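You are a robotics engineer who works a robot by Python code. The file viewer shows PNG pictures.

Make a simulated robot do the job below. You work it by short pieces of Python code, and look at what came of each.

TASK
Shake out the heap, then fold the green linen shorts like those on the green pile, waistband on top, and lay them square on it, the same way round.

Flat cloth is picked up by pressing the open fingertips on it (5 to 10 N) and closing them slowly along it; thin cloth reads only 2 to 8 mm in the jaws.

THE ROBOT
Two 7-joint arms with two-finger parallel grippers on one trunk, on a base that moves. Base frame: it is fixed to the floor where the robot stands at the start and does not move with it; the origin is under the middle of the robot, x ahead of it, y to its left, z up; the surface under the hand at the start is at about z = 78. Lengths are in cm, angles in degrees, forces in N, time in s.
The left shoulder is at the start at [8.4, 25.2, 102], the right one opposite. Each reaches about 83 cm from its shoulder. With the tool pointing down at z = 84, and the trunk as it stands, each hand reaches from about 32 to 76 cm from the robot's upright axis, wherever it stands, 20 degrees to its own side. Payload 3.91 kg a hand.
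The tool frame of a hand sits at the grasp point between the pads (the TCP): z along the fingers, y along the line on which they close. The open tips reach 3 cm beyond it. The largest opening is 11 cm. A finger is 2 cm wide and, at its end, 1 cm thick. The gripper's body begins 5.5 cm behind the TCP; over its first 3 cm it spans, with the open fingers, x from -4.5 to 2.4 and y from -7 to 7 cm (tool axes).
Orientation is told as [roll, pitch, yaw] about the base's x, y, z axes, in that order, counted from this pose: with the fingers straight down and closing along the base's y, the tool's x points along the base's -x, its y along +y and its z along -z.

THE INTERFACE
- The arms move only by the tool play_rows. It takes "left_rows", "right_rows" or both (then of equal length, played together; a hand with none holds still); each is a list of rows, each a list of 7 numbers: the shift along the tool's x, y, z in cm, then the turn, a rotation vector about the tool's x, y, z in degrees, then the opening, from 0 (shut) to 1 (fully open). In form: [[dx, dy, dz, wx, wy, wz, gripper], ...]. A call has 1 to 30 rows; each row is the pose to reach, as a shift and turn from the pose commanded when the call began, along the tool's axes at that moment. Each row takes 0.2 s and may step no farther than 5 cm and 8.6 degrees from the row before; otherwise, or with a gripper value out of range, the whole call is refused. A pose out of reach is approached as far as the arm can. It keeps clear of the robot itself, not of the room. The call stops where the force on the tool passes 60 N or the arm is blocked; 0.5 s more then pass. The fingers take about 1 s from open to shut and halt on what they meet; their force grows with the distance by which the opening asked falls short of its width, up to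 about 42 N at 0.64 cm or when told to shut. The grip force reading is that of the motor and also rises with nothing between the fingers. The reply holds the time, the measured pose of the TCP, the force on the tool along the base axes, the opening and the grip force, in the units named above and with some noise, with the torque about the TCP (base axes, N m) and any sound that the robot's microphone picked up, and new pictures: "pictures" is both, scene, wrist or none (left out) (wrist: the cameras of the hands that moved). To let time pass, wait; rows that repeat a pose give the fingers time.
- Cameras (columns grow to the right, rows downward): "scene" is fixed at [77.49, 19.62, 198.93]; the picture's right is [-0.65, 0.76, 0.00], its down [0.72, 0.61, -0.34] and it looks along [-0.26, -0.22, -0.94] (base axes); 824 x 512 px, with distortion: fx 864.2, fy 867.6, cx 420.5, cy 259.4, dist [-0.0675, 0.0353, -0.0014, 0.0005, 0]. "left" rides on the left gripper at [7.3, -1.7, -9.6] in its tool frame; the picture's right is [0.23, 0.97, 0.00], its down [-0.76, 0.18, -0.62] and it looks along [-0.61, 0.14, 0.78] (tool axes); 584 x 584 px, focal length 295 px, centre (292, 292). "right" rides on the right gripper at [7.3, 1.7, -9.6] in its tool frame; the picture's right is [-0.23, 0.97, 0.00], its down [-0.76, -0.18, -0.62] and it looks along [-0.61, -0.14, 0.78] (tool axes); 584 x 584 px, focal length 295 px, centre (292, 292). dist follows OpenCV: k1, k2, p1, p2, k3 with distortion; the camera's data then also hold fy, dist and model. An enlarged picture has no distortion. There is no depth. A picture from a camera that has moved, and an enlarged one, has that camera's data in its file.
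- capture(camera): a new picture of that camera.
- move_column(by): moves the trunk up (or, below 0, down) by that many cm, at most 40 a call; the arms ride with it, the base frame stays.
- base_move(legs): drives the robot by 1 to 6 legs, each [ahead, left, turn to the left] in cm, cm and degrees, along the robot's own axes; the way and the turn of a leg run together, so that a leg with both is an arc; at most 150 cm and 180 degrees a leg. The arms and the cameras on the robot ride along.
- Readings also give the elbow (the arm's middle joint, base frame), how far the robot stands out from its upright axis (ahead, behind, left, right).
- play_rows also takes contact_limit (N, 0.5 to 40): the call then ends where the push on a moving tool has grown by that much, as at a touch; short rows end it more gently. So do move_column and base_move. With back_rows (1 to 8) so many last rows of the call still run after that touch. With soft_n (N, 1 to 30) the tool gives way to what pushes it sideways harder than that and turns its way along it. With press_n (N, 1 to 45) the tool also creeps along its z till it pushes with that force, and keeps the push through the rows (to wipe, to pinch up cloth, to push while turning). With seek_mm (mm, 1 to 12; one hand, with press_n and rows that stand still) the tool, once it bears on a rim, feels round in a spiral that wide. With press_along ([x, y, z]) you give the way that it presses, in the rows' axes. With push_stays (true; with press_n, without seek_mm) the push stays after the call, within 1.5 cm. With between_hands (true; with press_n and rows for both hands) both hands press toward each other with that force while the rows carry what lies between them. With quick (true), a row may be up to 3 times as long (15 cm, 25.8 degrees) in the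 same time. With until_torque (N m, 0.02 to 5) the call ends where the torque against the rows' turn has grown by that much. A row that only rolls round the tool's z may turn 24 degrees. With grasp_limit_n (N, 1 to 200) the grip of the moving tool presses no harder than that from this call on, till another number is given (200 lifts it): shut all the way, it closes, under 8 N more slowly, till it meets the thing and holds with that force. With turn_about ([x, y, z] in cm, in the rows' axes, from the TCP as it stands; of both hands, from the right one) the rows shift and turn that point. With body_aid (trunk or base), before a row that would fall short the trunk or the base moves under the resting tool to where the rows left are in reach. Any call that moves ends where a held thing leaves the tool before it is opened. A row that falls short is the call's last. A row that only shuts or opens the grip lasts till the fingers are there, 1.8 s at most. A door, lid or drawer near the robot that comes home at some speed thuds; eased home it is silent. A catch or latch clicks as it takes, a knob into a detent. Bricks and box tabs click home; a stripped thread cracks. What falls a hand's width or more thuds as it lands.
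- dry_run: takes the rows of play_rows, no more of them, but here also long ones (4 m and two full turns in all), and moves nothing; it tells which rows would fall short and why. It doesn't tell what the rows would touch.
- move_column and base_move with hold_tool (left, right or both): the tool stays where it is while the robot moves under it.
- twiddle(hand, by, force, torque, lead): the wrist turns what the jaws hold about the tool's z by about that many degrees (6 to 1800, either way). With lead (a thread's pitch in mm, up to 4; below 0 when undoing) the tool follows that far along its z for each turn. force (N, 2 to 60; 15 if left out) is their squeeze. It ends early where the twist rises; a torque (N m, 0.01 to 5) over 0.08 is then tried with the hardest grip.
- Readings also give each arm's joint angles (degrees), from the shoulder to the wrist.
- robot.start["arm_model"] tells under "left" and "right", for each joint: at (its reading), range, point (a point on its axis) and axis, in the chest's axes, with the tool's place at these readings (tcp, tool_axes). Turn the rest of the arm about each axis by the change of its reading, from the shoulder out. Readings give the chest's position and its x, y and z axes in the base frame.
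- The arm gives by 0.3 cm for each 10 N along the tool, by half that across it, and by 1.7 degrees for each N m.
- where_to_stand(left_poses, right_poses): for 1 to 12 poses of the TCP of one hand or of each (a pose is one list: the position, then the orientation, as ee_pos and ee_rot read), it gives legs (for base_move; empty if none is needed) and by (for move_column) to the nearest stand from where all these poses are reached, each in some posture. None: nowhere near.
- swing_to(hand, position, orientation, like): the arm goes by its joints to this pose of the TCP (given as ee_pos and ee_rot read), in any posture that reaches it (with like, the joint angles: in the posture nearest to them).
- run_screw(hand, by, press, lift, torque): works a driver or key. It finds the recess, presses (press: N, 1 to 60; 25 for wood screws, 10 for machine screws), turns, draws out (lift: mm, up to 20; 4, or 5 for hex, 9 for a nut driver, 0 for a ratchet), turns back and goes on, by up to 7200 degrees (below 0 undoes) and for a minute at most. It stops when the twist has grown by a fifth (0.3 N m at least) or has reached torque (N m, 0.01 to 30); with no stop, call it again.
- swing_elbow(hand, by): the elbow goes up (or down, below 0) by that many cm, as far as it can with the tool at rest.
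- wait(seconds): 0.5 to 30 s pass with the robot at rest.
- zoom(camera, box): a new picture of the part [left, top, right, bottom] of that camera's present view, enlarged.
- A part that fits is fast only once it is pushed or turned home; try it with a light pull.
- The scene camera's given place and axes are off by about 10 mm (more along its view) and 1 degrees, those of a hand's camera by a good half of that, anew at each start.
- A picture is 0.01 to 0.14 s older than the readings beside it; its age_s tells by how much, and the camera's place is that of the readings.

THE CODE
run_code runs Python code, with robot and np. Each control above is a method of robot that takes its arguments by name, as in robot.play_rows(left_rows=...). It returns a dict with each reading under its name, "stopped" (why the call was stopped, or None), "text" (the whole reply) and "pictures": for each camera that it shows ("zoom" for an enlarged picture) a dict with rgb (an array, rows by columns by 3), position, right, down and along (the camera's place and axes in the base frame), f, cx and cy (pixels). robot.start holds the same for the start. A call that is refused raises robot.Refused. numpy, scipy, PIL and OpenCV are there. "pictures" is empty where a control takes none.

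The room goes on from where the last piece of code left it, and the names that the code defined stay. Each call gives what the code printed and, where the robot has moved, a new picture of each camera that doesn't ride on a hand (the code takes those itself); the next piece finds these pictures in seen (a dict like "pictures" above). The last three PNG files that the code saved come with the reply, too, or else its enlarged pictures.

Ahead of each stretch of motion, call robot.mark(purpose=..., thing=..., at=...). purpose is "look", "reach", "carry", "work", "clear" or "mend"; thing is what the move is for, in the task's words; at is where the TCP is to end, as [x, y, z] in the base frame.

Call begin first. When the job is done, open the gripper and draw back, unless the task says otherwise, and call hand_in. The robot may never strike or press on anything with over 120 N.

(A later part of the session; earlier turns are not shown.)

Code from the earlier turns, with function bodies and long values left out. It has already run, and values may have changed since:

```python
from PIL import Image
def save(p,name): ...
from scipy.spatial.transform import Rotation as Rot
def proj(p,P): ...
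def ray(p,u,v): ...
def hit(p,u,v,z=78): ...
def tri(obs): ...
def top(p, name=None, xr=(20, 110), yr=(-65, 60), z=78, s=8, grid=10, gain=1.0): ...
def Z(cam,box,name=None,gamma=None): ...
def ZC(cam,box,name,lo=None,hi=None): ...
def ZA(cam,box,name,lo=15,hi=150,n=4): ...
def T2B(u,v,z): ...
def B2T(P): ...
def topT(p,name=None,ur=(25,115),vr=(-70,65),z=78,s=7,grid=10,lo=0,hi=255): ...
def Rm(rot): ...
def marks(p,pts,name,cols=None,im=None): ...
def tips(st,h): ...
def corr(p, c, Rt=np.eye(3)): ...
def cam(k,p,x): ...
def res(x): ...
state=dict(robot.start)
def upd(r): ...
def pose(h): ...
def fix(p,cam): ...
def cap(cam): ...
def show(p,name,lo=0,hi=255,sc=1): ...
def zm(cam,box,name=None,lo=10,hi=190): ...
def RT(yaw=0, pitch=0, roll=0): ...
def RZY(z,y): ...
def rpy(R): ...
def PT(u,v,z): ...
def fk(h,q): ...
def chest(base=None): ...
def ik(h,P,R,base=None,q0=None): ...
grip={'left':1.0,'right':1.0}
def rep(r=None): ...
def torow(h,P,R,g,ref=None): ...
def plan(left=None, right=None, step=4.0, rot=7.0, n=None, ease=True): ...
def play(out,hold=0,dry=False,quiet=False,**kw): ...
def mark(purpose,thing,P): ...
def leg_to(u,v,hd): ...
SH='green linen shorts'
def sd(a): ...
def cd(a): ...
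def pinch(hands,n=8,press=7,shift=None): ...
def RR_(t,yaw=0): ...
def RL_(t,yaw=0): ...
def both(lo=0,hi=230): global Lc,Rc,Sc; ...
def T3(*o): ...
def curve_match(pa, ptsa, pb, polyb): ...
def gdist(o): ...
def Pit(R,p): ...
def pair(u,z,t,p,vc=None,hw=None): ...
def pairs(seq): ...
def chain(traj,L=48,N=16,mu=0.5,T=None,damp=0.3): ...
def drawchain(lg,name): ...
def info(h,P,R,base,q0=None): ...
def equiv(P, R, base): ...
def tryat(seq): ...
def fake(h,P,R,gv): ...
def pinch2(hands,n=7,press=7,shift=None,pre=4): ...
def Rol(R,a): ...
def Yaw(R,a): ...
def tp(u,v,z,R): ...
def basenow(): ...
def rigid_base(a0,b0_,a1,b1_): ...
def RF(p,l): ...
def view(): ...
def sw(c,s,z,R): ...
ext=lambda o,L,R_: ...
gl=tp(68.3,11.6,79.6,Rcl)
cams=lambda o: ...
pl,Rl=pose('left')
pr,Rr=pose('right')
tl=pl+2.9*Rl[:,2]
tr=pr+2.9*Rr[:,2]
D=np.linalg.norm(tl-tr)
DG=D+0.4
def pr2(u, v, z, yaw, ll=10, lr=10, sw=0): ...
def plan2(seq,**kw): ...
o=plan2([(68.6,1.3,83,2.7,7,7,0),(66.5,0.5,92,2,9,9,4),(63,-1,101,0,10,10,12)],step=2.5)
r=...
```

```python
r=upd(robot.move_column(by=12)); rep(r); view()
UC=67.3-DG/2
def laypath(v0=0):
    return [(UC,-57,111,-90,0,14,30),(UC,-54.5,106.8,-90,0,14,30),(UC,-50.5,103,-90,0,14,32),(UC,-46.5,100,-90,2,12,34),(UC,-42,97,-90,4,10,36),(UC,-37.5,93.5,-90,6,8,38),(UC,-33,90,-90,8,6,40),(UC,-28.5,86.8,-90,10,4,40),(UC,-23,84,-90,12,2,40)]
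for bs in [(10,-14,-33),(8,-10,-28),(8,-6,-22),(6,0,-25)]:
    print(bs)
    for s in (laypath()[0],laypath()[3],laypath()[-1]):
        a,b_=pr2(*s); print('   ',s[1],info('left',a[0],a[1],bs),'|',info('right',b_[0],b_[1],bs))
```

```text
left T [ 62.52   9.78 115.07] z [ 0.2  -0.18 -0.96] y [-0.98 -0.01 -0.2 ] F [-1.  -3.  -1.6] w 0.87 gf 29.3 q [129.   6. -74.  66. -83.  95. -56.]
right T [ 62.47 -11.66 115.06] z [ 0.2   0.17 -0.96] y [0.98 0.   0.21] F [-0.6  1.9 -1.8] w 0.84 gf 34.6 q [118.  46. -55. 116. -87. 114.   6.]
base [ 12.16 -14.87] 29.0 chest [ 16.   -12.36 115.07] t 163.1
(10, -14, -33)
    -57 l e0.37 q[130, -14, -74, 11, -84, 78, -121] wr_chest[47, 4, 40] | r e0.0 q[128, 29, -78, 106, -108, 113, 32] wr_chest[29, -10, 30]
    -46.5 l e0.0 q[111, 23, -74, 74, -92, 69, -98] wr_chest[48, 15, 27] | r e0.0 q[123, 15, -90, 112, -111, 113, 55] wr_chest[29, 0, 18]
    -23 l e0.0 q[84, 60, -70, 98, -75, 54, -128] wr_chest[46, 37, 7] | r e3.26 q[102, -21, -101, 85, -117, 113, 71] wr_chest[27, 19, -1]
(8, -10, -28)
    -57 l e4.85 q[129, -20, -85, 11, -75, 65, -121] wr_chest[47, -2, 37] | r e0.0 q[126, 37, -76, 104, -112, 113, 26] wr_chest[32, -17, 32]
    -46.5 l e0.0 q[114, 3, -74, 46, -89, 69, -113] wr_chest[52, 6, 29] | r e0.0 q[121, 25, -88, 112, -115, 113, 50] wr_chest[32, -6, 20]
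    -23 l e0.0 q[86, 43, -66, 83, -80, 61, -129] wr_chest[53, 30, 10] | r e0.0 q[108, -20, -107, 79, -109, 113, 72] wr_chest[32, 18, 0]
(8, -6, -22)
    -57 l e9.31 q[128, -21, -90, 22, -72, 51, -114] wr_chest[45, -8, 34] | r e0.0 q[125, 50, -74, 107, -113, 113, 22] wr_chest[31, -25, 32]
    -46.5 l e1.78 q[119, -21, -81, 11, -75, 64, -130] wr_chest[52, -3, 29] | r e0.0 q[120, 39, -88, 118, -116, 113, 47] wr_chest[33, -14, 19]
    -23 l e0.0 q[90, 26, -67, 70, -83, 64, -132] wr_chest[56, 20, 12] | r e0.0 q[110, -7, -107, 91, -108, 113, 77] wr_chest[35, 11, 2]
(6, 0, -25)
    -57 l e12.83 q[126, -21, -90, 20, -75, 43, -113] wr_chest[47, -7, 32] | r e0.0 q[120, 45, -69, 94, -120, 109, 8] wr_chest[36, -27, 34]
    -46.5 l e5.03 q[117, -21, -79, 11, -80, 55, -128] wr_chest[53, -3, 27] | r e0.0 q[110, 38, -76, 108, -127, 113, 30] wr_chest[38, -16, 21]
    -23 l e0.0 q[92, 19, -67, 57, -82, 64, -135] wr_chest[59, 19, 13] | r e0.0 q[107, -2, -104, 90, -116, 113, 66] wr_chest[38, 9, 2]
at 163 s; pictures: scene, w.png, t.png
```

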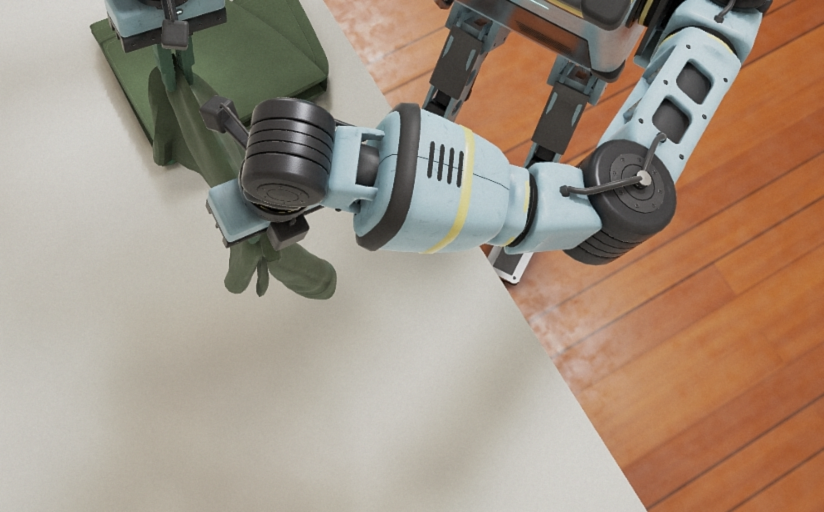

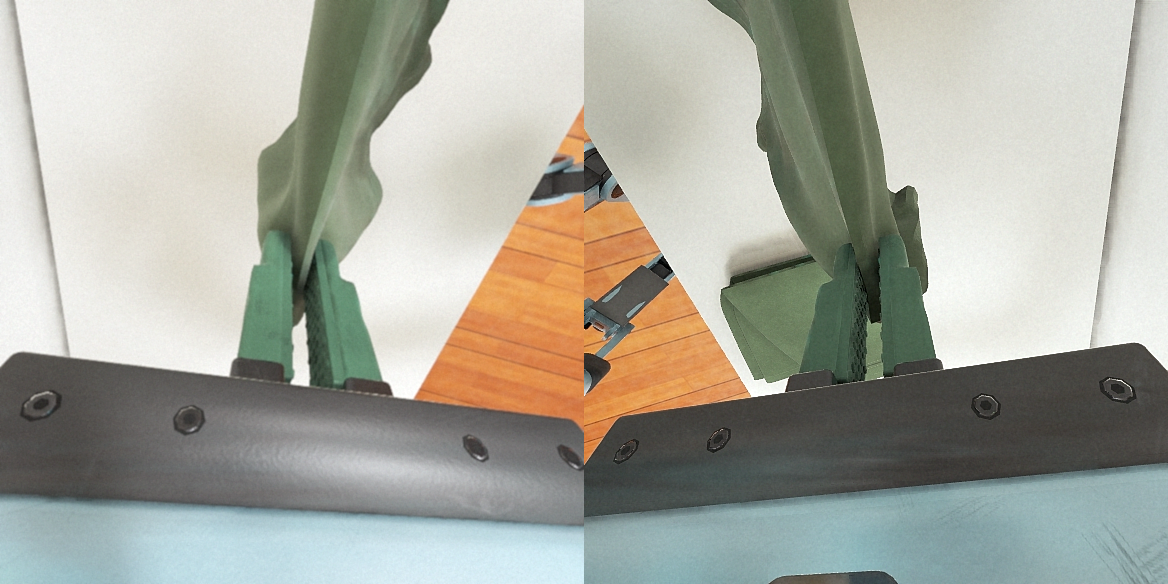

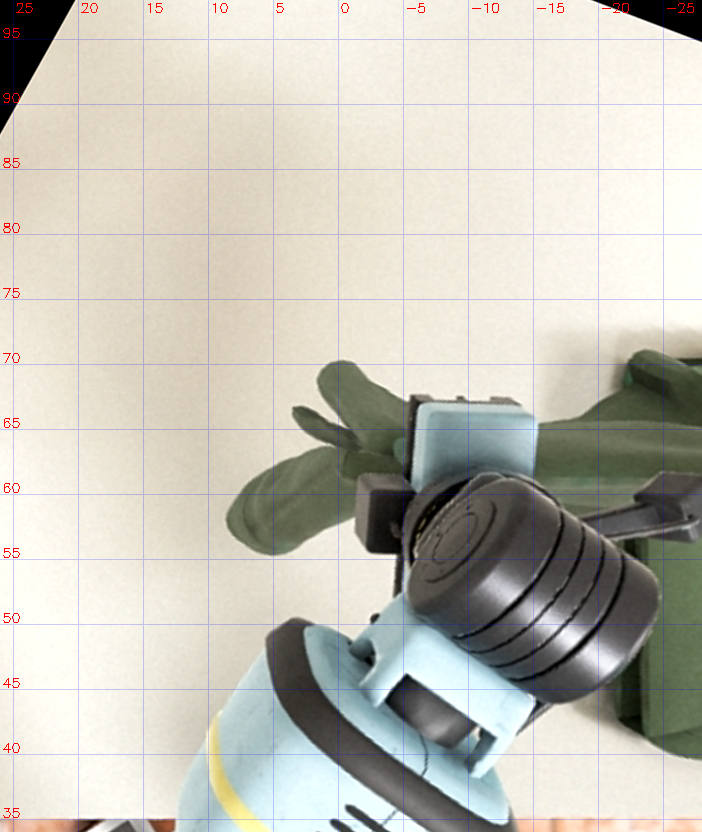

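```python
def at(bs,s):
    a,b_=pr2(*s); return (bs,a[:2],b_[:2])
for S1,ride in [((10,-21,-33),15),((9,-20,-35),15),((11,-23,-29),15)]:
    S2=(S1[0],S1[1]+ride,S1[2])
    A=[(UC,-61,107,-90,-4,14,32),(UC,-58.5,102.5,-90,-2,14,32),(UC,-54,97.7,-90,0,12,30)]
    Bq=[(UC,-54+ride,97.7,-90,0,12,30),(UC,-33,92,-90,4,8,30),(UC,-27,86.8,-90,8,5,30),(UC,-23,84,-90,10,2,30),(UC,-19,90,-90,10,2,20)]
    print(S1); r=tryat([at(S1,s) for s in A]+[at(S2,s) for s in Bq])
```

```text
(10, -21, -33)
17 rows; every row is in reach
(9, -20, -35)
18 rows; every row is in reach
(11, -23, -29)
18 rows; every row is in reach
at 166 s; pictures: scene
```

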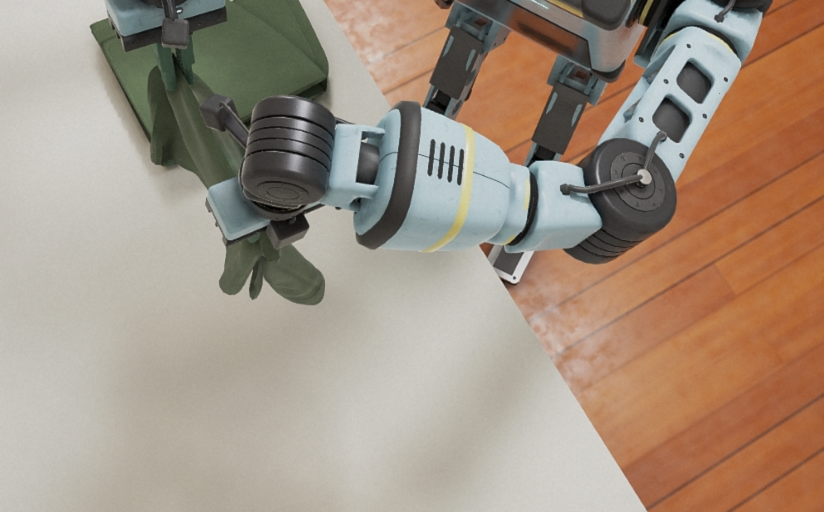

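```python
view(); rep()
c_now,w_now=np.array([0,1,0]),np.array([-1,0,0]); print('handedness now',np.cross(c_now,w_now)[2],' pile',np.cross([1,0,0],[0,-1,0])[2])
VP=3.0
Ppath=[(27.5,VP,108,0,10,10,-22),(27.5,VP,99,0,10,10,-24),(28.5,VP,95,0,10,10,-24),(35,VP,94.7,0,10,10,-20),(42,VP,94.3,0,10,10,-16),(50,VP,89.8,0,10,10,-11),(57,VP,84.3,0,10,10,-6),(62,VP,81,0,10,10,-4)]
for bs in [(0,3,0),(-2,3,0),(1.5,3,0)]:
    print(bs); r=tryat([at(bs,s) for s in Ppath])
```

```text
left T [ 62.52   9.78 115.07] z [ 0.2  -0.18 -0.96] y [-0.98 -0.01 -0.2 ] F [-1.  -3.  -1.6] w 0.87 gf 29.3 q [129.   6. -74.  66. -83.  95. -56.]
right T [ 62.47 -11.66 115.06] z [ 0.2   0.17 -0.96] y [0.98 0.   0.21] F [-0.6  1.9 -1.8] w 0.84 gf 34.6 q [118.  46. -55. 116. -87. 114.   6.]
base [ 12.16 -14.87] 29.0 chest [ 16.   -12.36 115.07] t 163.1
handedness now 1  pile -1
(0, 3, 0)
29 rows; every row is in reach
(-2, 3, 0)
28 rows; every row is in reach
(1.5, 3, 0)
29 rows; every row is in reach
at 168 s; pictures: scene, w.png, t.png
```

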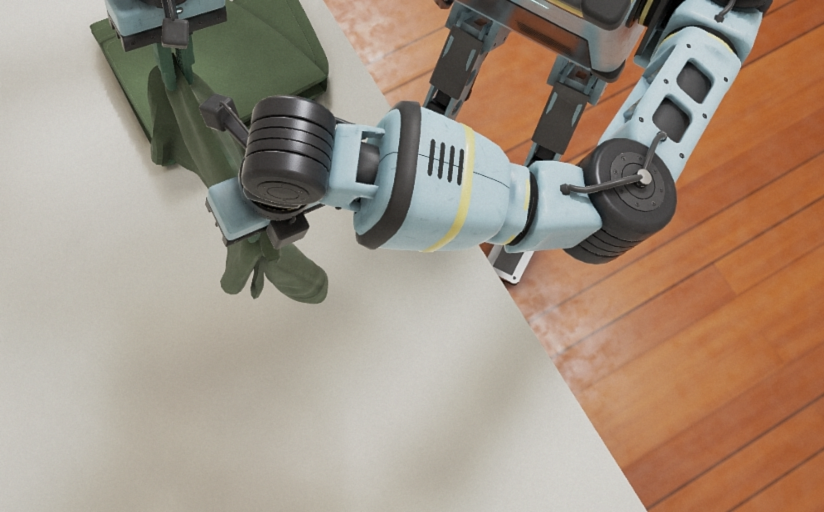

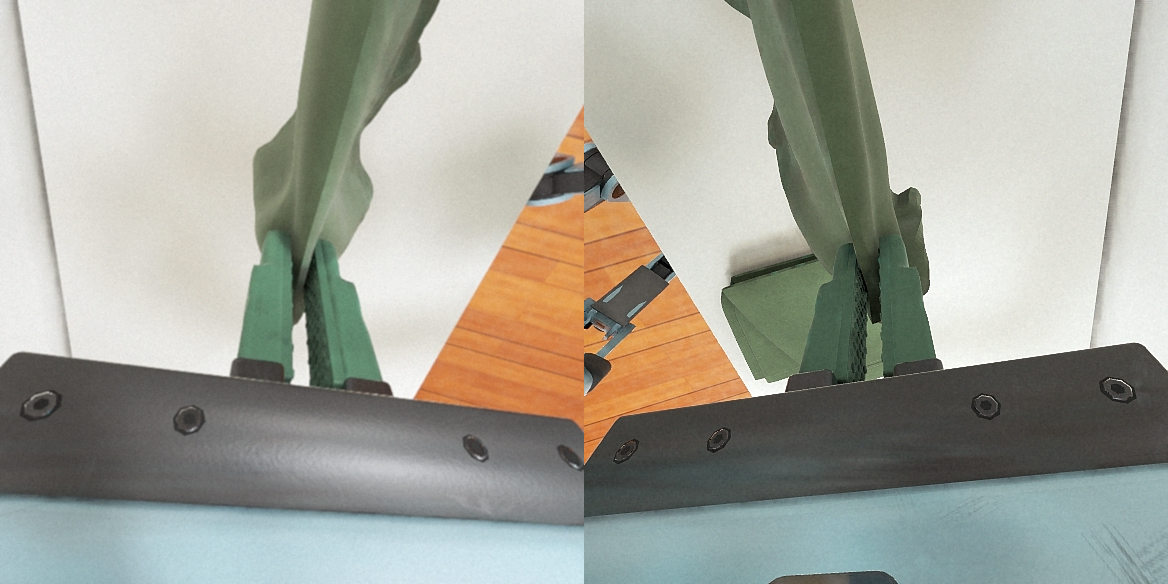

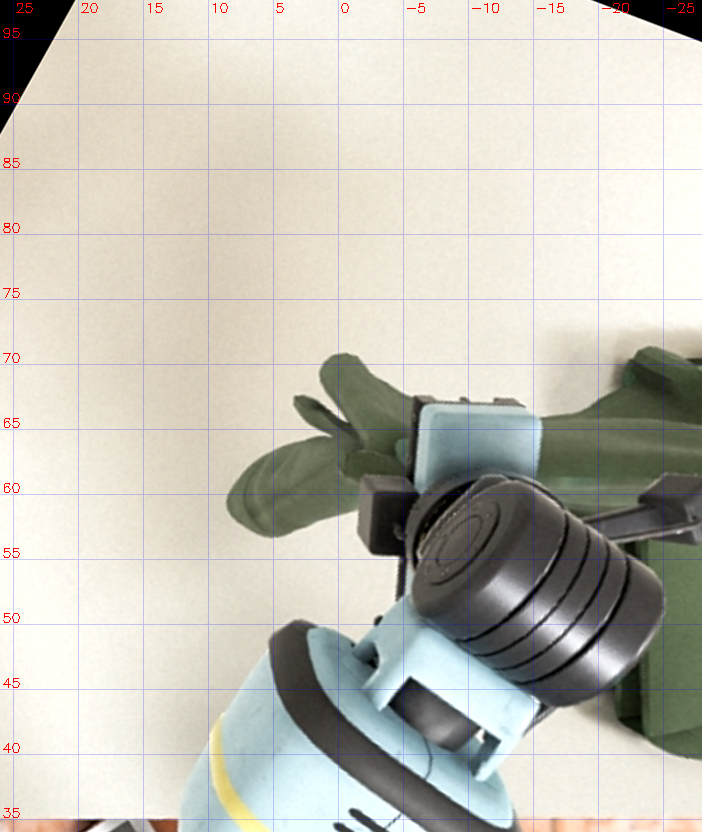

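```python
mark('mend',SH,PT(62,13,84))
r=upd(robot.base_move(legs=[leg_to(1,3,0)])); rep(r)
o=plan2([(34,0,111.5,-8,10,10,-12),(27.5,VP,108,0,10,10,-22),(27.3,VP,101,0,10,10,-24),(27.5,VP,95,0,10,10,-24)],step=2.6,rot=5)
print(gdist(o)); r=play(o,dry=True)
if 'every row' in r['text']:
    r=play(o); both()
```

```text
left T [ 56.5    0.61 115.33] z [ 0.09 -0.25 -0.96] y [-0.87  0.46 -0.2 ] F [-1.7 -1.8 -1.1] w 0.87 gf 28.2 q [129.   6. -74.  66. -83.  95. -56.]
right T [ 46.22 -18.19 115.23] z [ 0.26  0.06 -0.96] y [ 0.86 -0.46  0.21] F [ 0.6  1.7 -1.5] w 0.71 gf 27.3 q [118.  46. -55. 116. -87. 114.   6.]
base [0.44 3.07] 0.7 chest [  5.06   3.33 115.03] t 170.1
[20.7 20.7 20.6 20.6 20.6 20.6 20.6 20.6 20.6 20.6 20.5 20.6 20.6 20.6 20.6 20.6 20.6 20.6 20.6]
19 rows; every row is in reach
left T [28.67 13.48 97.61] z [-0.4  -0.17 -0.9 ] y [-0.92  0.    0.4 ] F [-0.3 -1.2 -1.2] w 0.84 gf 27.2 q [112.  39. -84. 132. -68.  84.   3.]
right T [28.72 -7.76 97.52] z [-0.4   0.17 -0.9 ] y [ 0.91  0.   -0.41] F [-0.3  0.9 -1.3] w 0.68 gf 26.9 q [106.  41. -78. 133. -69.  88.   5.]
base [0.41 3.03] 1.1 chest [  5.12   3.17 115.03] t 174.4
at 174 s; pictures: scene, w.png
```

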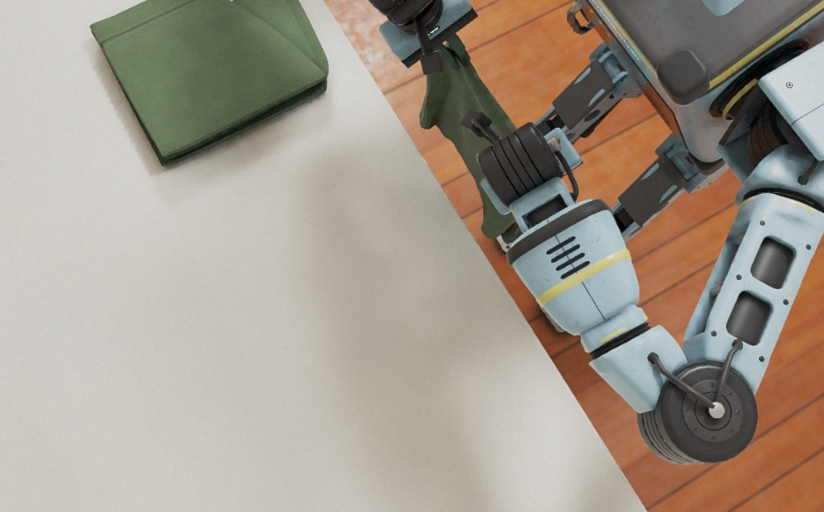

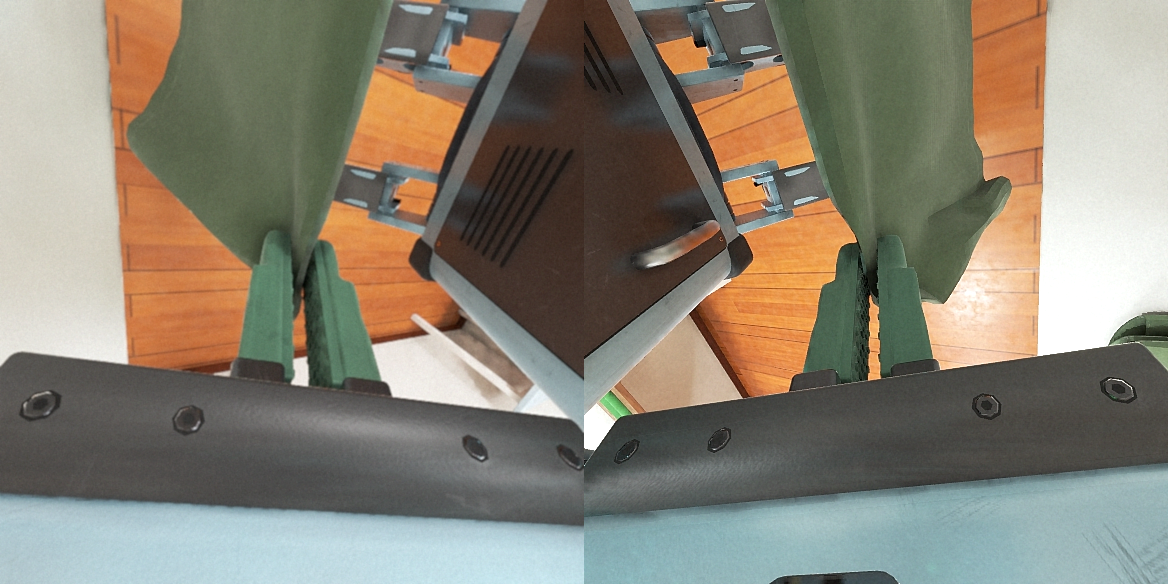

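```python
o=plan2([(30,VP,93.3,0,10,10,-22),(36,VP,92.5,0,10,10,-19),(43,VP,91.5,0,10,10,-15),(50,VP,88,0,10,10,-10),(57,VP,83.7,0,10,10,-5),(62,VP,81,0,10,10,-2)],step=2.6,rot=5)
r=play(o,dry=True)
def view(ur=(28,96),vr=(-28,26),z=79): both(); topT(Sc,'t.png',ur=ur,vr=vr,z=z,s=13,grid=5,lo=10,hi=200)
if 'every row' in r['text']:
    r=play(o); view()
```

```text
16 rows; every row is in reach
left T [61.99 13.67 83.66] z [-0.05 -0.17 -0.98] y [-1.   -0.    0.05] F [-0.7 -1.4  0. ] w 0.81 gf 26.3 q [104.  16. -88.  59. -90.  78. -49.]
right T [62.06 -7.65 83.88] z [-0.04  0.17 -0.98] y [ 1.    0.   -0.04] F [-1.3  1.1 -0.9] w 0.65 gf 26.5 q [101.  19. -82.  63. -95.  80. -47.]
base [0.41 3.03] 1.1 chest [  5.1    3.16 115.04] t 181.0
at 181 s; pictures: scene, w.png, t.png
```

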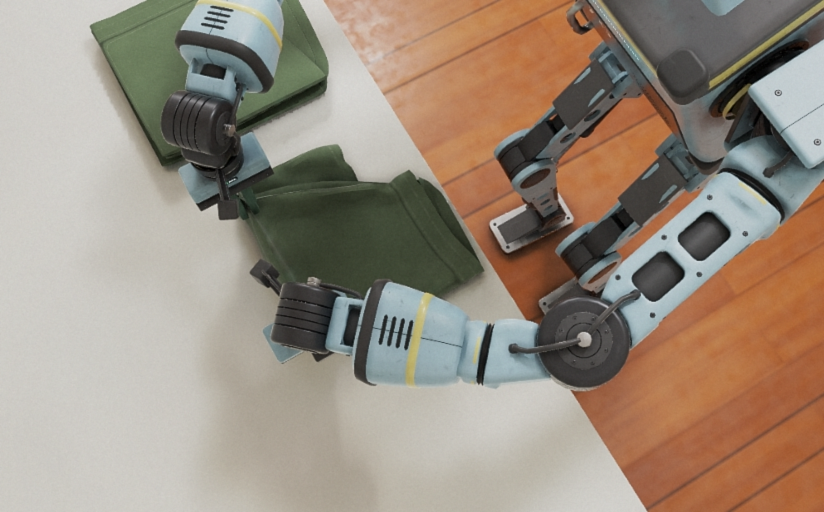

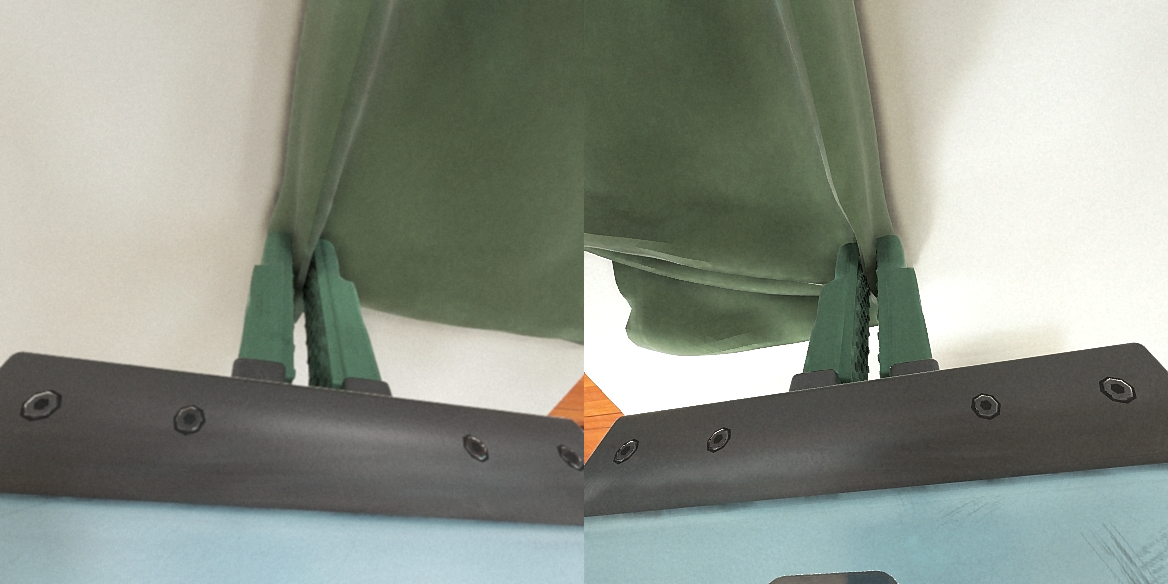

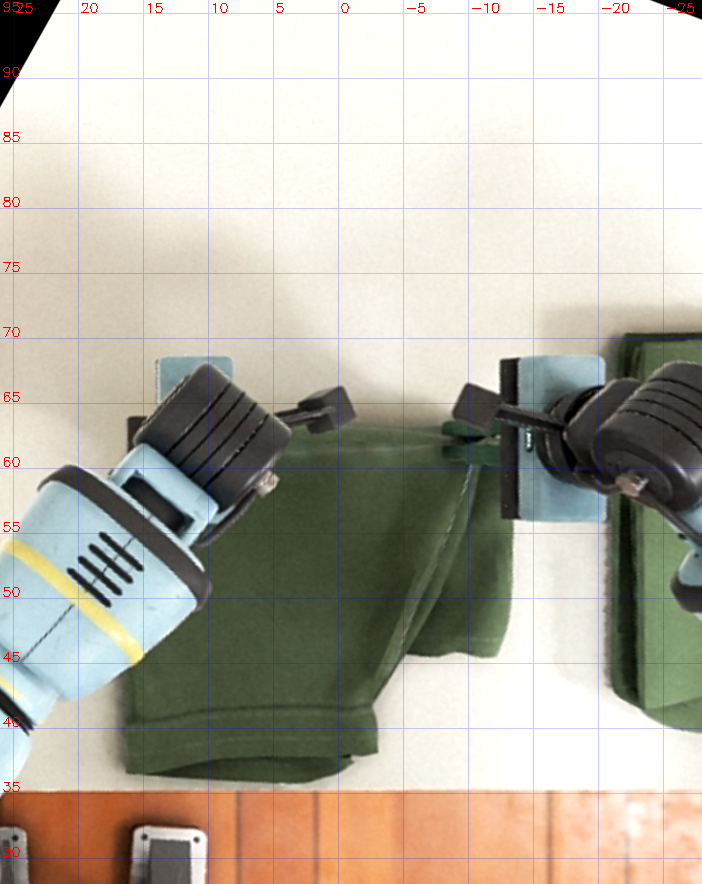

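```python
pl,Rl=pose('left');pr,Rr=pose('right')
def seq2(o1,Lw,Rw,**kw):
    sv=dict(state); g=dict(grip)
    for h in o1: fake(h,*o1[h][-1])
    o2=plan(left=Lw,right=Rw,**kw); state.update(sv); grip.update(g)
    return {h:o1[h]+o2[h] for h in o1}
o1={h:[(p+PT(0,0,-0.6),R,0.0),(p+PT(0.1,0,-0.8),R,0.16),(p+PT(0.3,0,-0.8),R,0.3),(p+PT(0.8,0,-0.3),R,0.3)] for h,(p,R) in(('left',(pl,Rl)),('right',(pr,Rr)))}
Rwl,Rwr=RL_(21,0),RR_(21,0)
o=seq2(o1,[(pl+PT(1.5,0,4),Rl,0.3),(pl+PT(-6,1,8.5),RL_(16,0),0.35),(*tp(40.7,13.6,87,Rwl),0.4)],[(pr+PT(1.5,0,4),Rr,0.3),(pr+PT(-6,1.5,8.5),RR_(16,0),0.35),(*tp(40.9,-0.4,87,Rwr),0.4)],step=3.3)
print(cams(o)); r=play(o,dry=True)
if 'every row' in r['text']:
    mark('mend',SH,o['left'][-1][0]); r=play(o); view(); a=zm('scene',[380,150,510,300],'a.png',15,170)
```

```text
[10.3 10.3 10.3 10.3 10.3 10.4 11.2 11.8 12.  11.7 11.3 10.7  9.8  9.3]
14 rows; every row is in reach
left T [40.66 14.64 89.63] z [ 0.01 -0.36 -0.93] y [-1.    0.   -0.01] F [-0.5 -0.4  0.3] w 4.5 gf 0.1 q [103.  46. -88. 124. -97.  68. -14.]
right T [40.98 -1.39 89.7 ] z [ 0.    0.36 -0.93] y [ 1.   -0.01  0.  ] F [-0.6 -0.2 -0.5] w 4.46 gf 0.1 q [  97.   35.  -81.  120. -103.   75.   -6.]
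base [0.41 3.03] 1.0 chest [  5.09   3.16 115.11] t 184.3
at 184 s; pictures: scene, w.png, t.png, a.png
```

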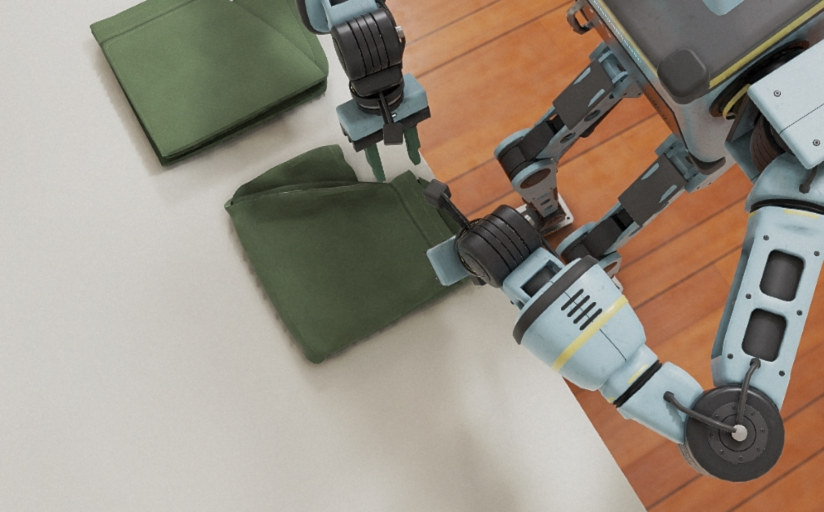

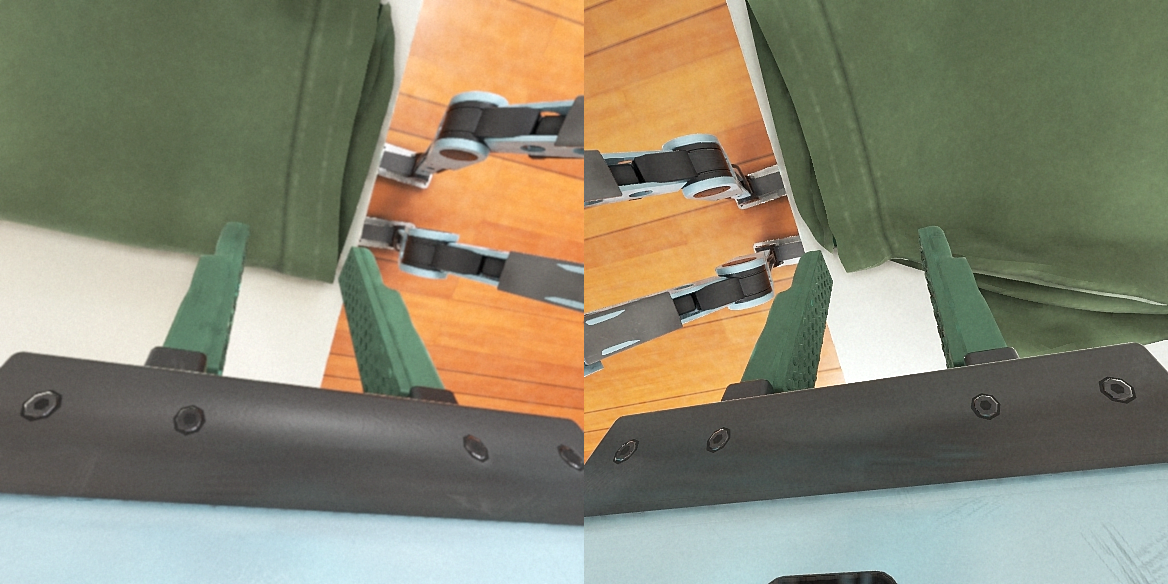

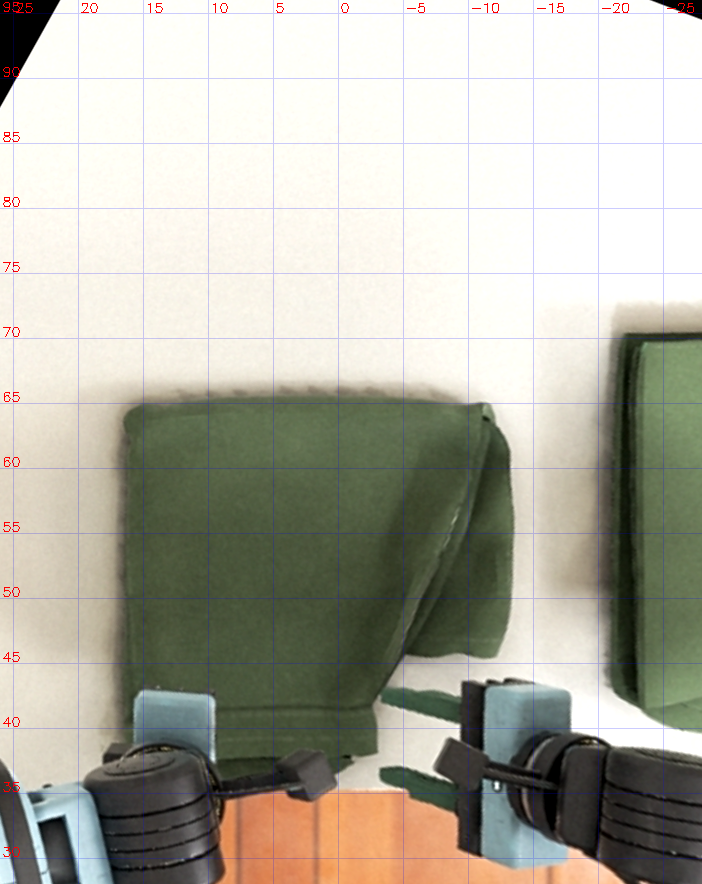

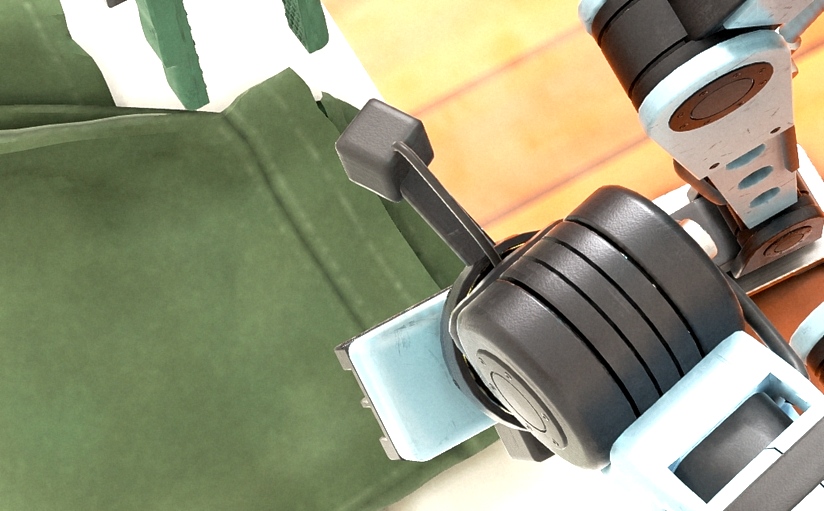

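```python
ims=[topT(p,None,ur=(32,50),vr=(-6,20),z=79.2,s=24,grid=2,lo=15,hi=190) for p in(Lc,Rc)]
Image.fromarray(np.hstack(ims)).save('a.png')
```

```text
at 184 s; pictures: a.png
```

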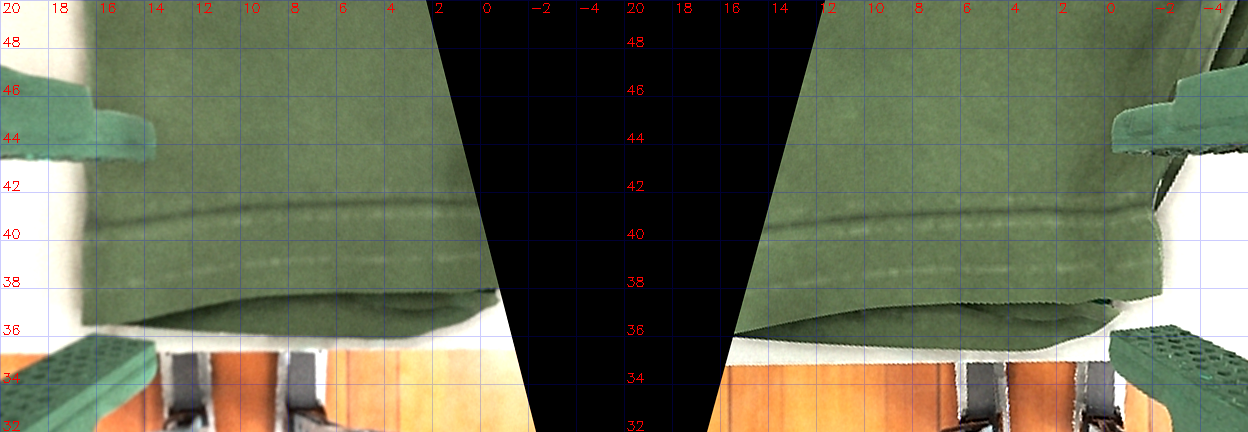

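```python
Rwl,Rwr=RL_(24,0),RR_(24,0)
o=plan(left=[(*tp(39.9,13.9,79.6,Rwl),0.37)],right=[(*tp(40.7,1.6,79.6,Rwr),0.37)],step=2.5)
print(cams(o)); r=play(o,dry=True)
if 'every row' in r['text']:
    mark('mend',SH,o['left'][-1][0]); r=play(o); both()
```

```text
[9.3 9.3 9.2 9.2 9.2]
5 rows; every row is in reach
left T [39.95 15.13 82.15] z [-0.   -0.41 -0.91] y [-1. -0.  0.] F [-1.   0.3  0.1] w 4.12 gf 0.1 q [  94.   48.  -91.  121. -105.   60.  -18.]
right T [40.69  0.31 82.24] z [ 0.    0.4  -0.92] y [1. 0. 0.] F [0. 0. 0.] w 4.15 gf 0.0 q [  90.   33.  -86.  116. -112.   66.   -8.]
base [0.41 3.03] 1.0 chest [  5.13   3.15 115.  ] t 185.9
at 186 s; pictures: scene, w.png
```

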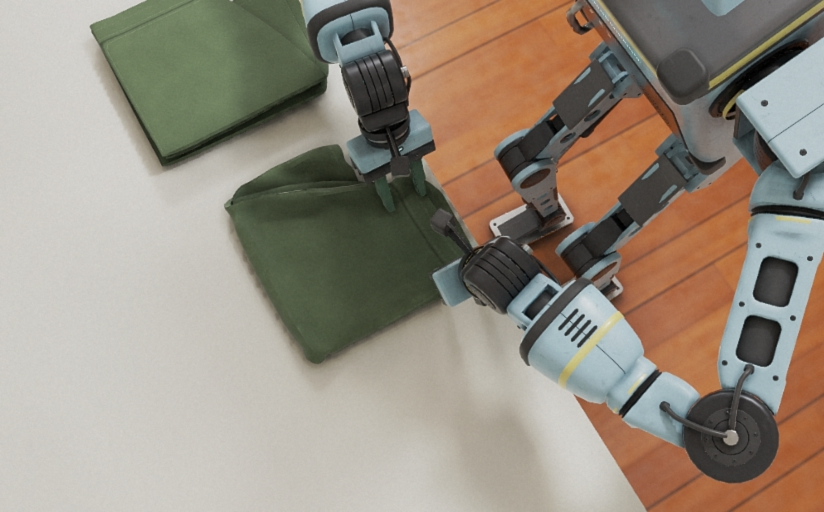

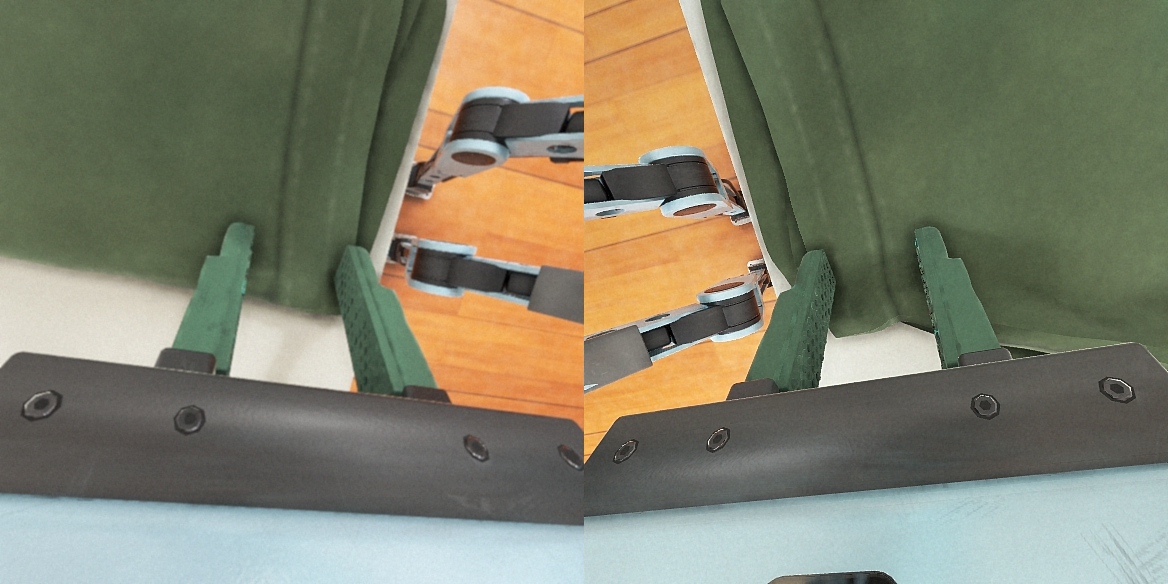

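```python
def pinch3(n=8,press=9,shift=None,pre=6):
    hands=['left','right']; al=[float(a) for a in np.mean([pose(h)[1].T@np.array([0,0,-1.]) for h in hands],0)]; al[1]=0.
    r=upd(robot.play_rows(**{h+'_rows':[[0,0,0,0,0,0,grip[h]]]*pre for h in hands},press_n=press,press_along=al)); rep(r)
    rows={}
    for h in hands:
        p,R=pose(h); g0=grip[h]; s=np.zeros(3) if shift is None else R.T@shift
        rows[h+'_rows']=[[float(a) for a in s*(i+1)/n]+[0,0,0,float(g0*(1-(i+1)/n))] for i in range(n)]+[[float(a) for a in s]+[0,0,0,0.]]
    r=upd(robot.play_rows(**rows,press_n=press,press_along=al))
    for h in hands: grip[h]=0.
    rep(r); return r
r=pinch3(shift=PT(0.8,0,0)); view()
pl,Rl=pose('left');pr,Rr=pose('right'); tl=B2T(pl+2.9*Rl[:,2]); tr=B2T(pr+2.9*Rr[:,2]); DG=float(np.linalg.norm(tl-tr))+0.1; print(tl,tr,DG)
vm=(tl[1]+tr[1])/2; yw=float(np.degrees(np.arctan2(tr[0]-tl[0],tl[1]-tr[1]))); print(vm,yw)
F1=[(42.5,vm,83,yw,24,24,3),(48,vm,92,yw*0.7,24,24,8),(57,vm,99,yw*0.3,24,24,14)]
F2=[(70,vm,99,-yw*0.3,24,24,14),(78,vm,92,-yw*0.6,22,22,26),(84.5,vm,84,-yw,22,22,34),(87.3,vm,81,-yw,22,22,38)]
b=basenow(); b2=(b[0]+13,b[1],b[2])
r=tryat([at(b,s) for s in F1]+[at(b2,s) for s in F2])
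```

```text
left T [39.91 15.1  81.17] z [ 0.   -0.41 -0.91] y [-1. -0. -0.] F [-1.6  1.6  9.4] w 4.09 gf 0.0 q [  92.   47.  -92.  120. -106.   59.  -19.]
right T [40.67  0.33 81.54] z [ 0.    0.41 -0.91] y [1. 0. 0.] F [ 0.2 -1.5  9.3] w 4.15 gf 0.0 q [  89.   33.  -87.  115. -112.   65.   -9.]
base [0.4  3.04] 1.1 chest [  5.03   3.15 115.01] t 187.3
left T [40.62 15.01 81.24] z [ 0.   -0.41 -0.91] y [-1. -0. -0.] F [-3.1  0.7 10.4] w 0.65 gf 19.4 q [  92.   47.  -91.  118. -105.   59.  -20.]
right T [41.31  0.45 81.53] z [ 0.    0.41 -0.91] y [1. 0. 0.] F [-3.   0.5  9.7] w 0.87 gf 42.6 q [  89.   33.  -86.  113. -111.   65.  -10.]
base [0.4  3.04] 1.1 chest [  4.97   3.16 115.01] t 194.3
[40.63 13.82 78.6 ] [41.31  1.63 78.88] 12.312161970756858
7.725 3.1928459714152284
14 rows; every row is in reach
at 194 s; pictures: scene, w.png, t.png
```

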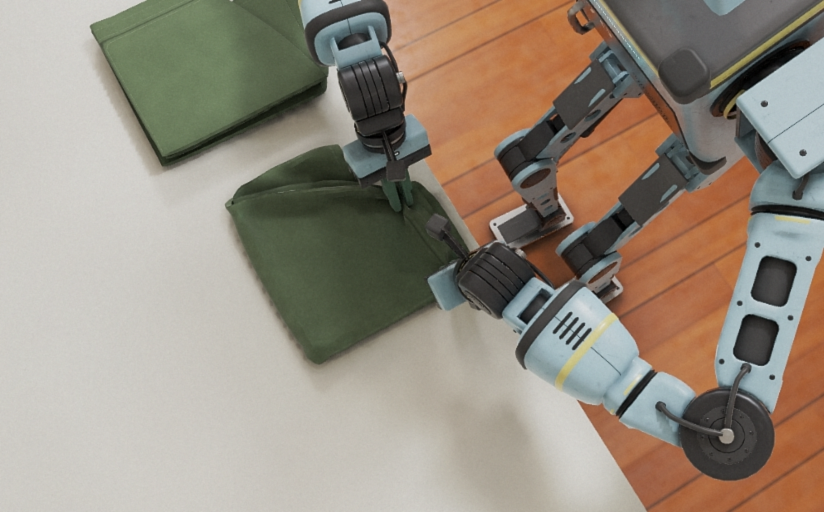

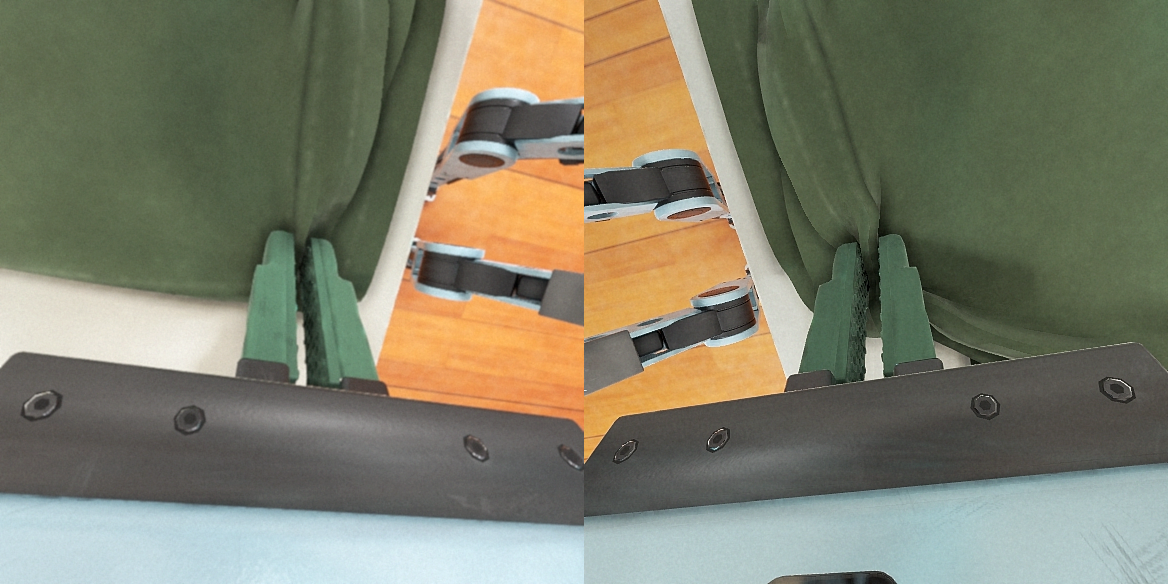

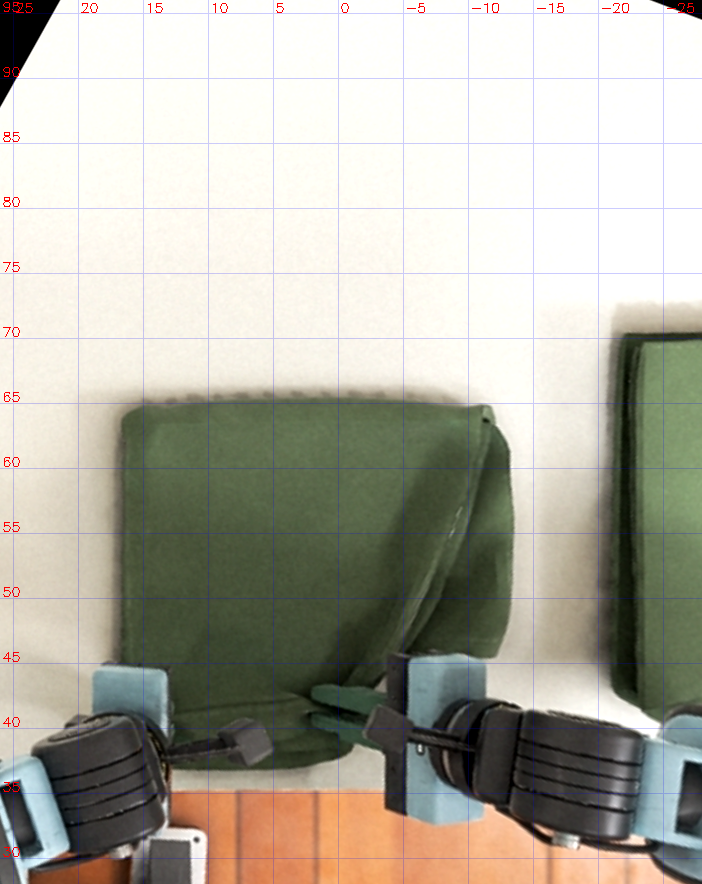

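```python
mark('mend',SH,PT(87,14,83))
o=plan2(F1,step=2.8,rot=5); r=play(o); view()
```

```text
left T [ 56.39  15.08 101.03] z [ 0.22 -0.4  -0.89] y [-0.97 -0.02 -0.24] F [-1.1 -0.5 -0.4] w 0.47 gf 41.7 q [112.  38. -78.  99. -92.  73. -33.]
right T [ 56.6    0.34 101.01] z [ 0.22  0.4  -0.89] y [0.97 0.01 0.24] F [-0.6  0.2 -1.1] w 0.4 gf 41.7 q [110.  27. -75.  95. -98.  76. -26.]
base [0.41 3.03] 1.0 chest [  5.11   3.17 115.15] t 197.6
at 198 s; pictures: scene, w.png, t.png
```

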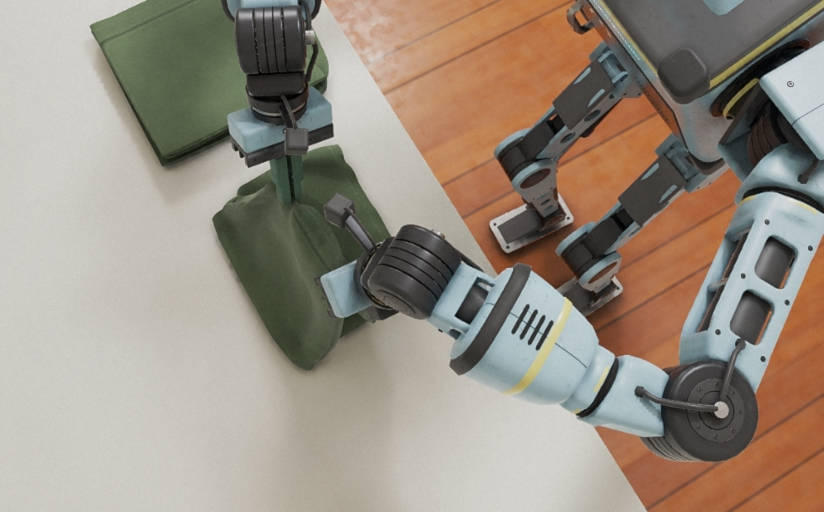

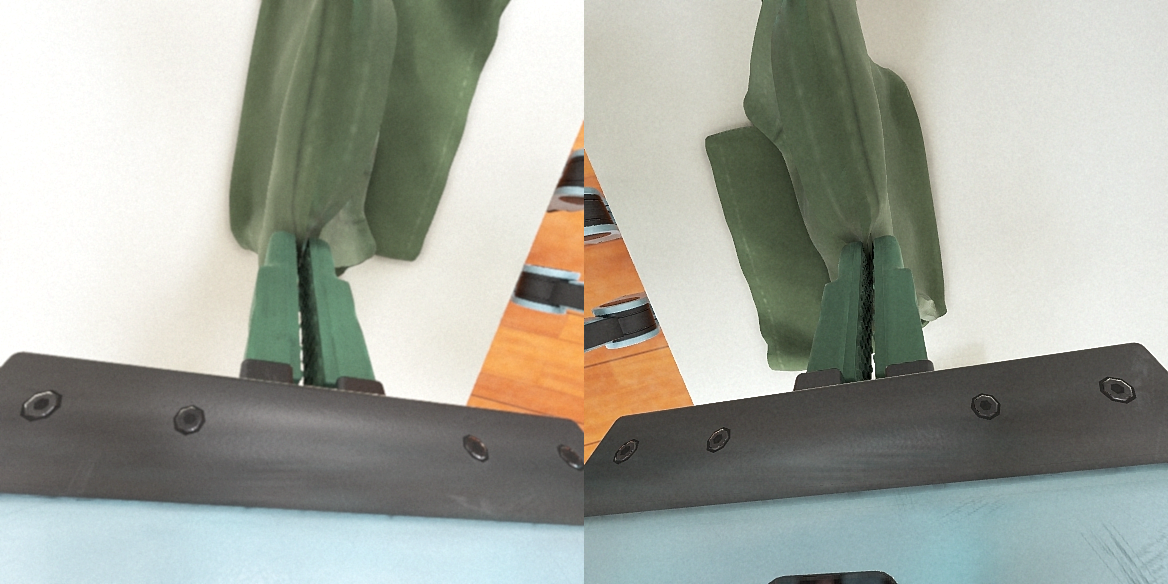

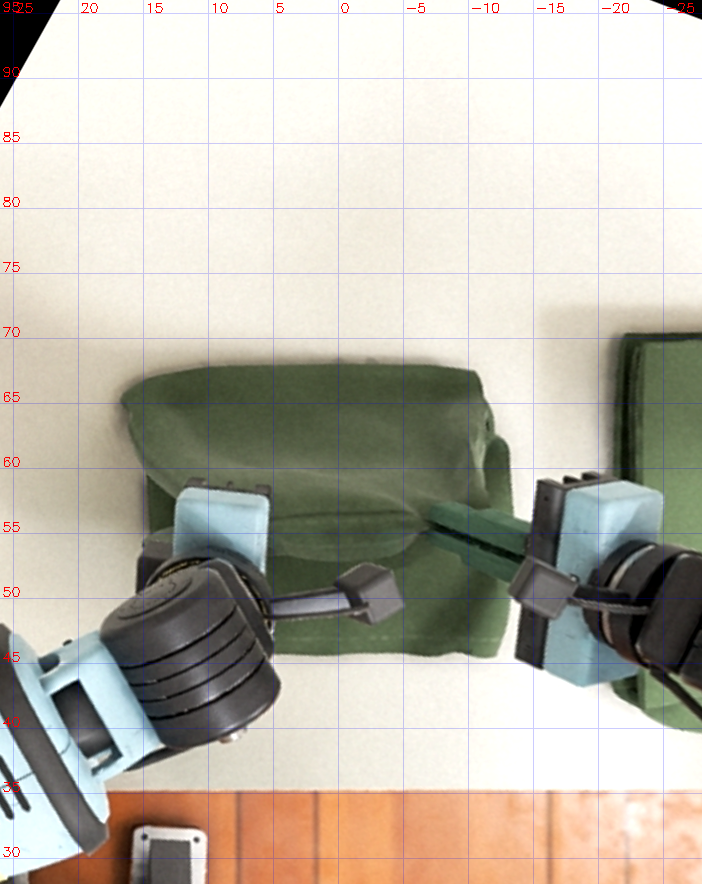

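```python
a=zm('scene',[200,130,420,290],'a.png',15,150); b_=zm('right',[100,60,400,380],'b.png',15,170); c=zm('left',[200,0,520,320],'c.png',15,190)
```

```text
at 200 s; pictures: a.png, b.png, c.png
```

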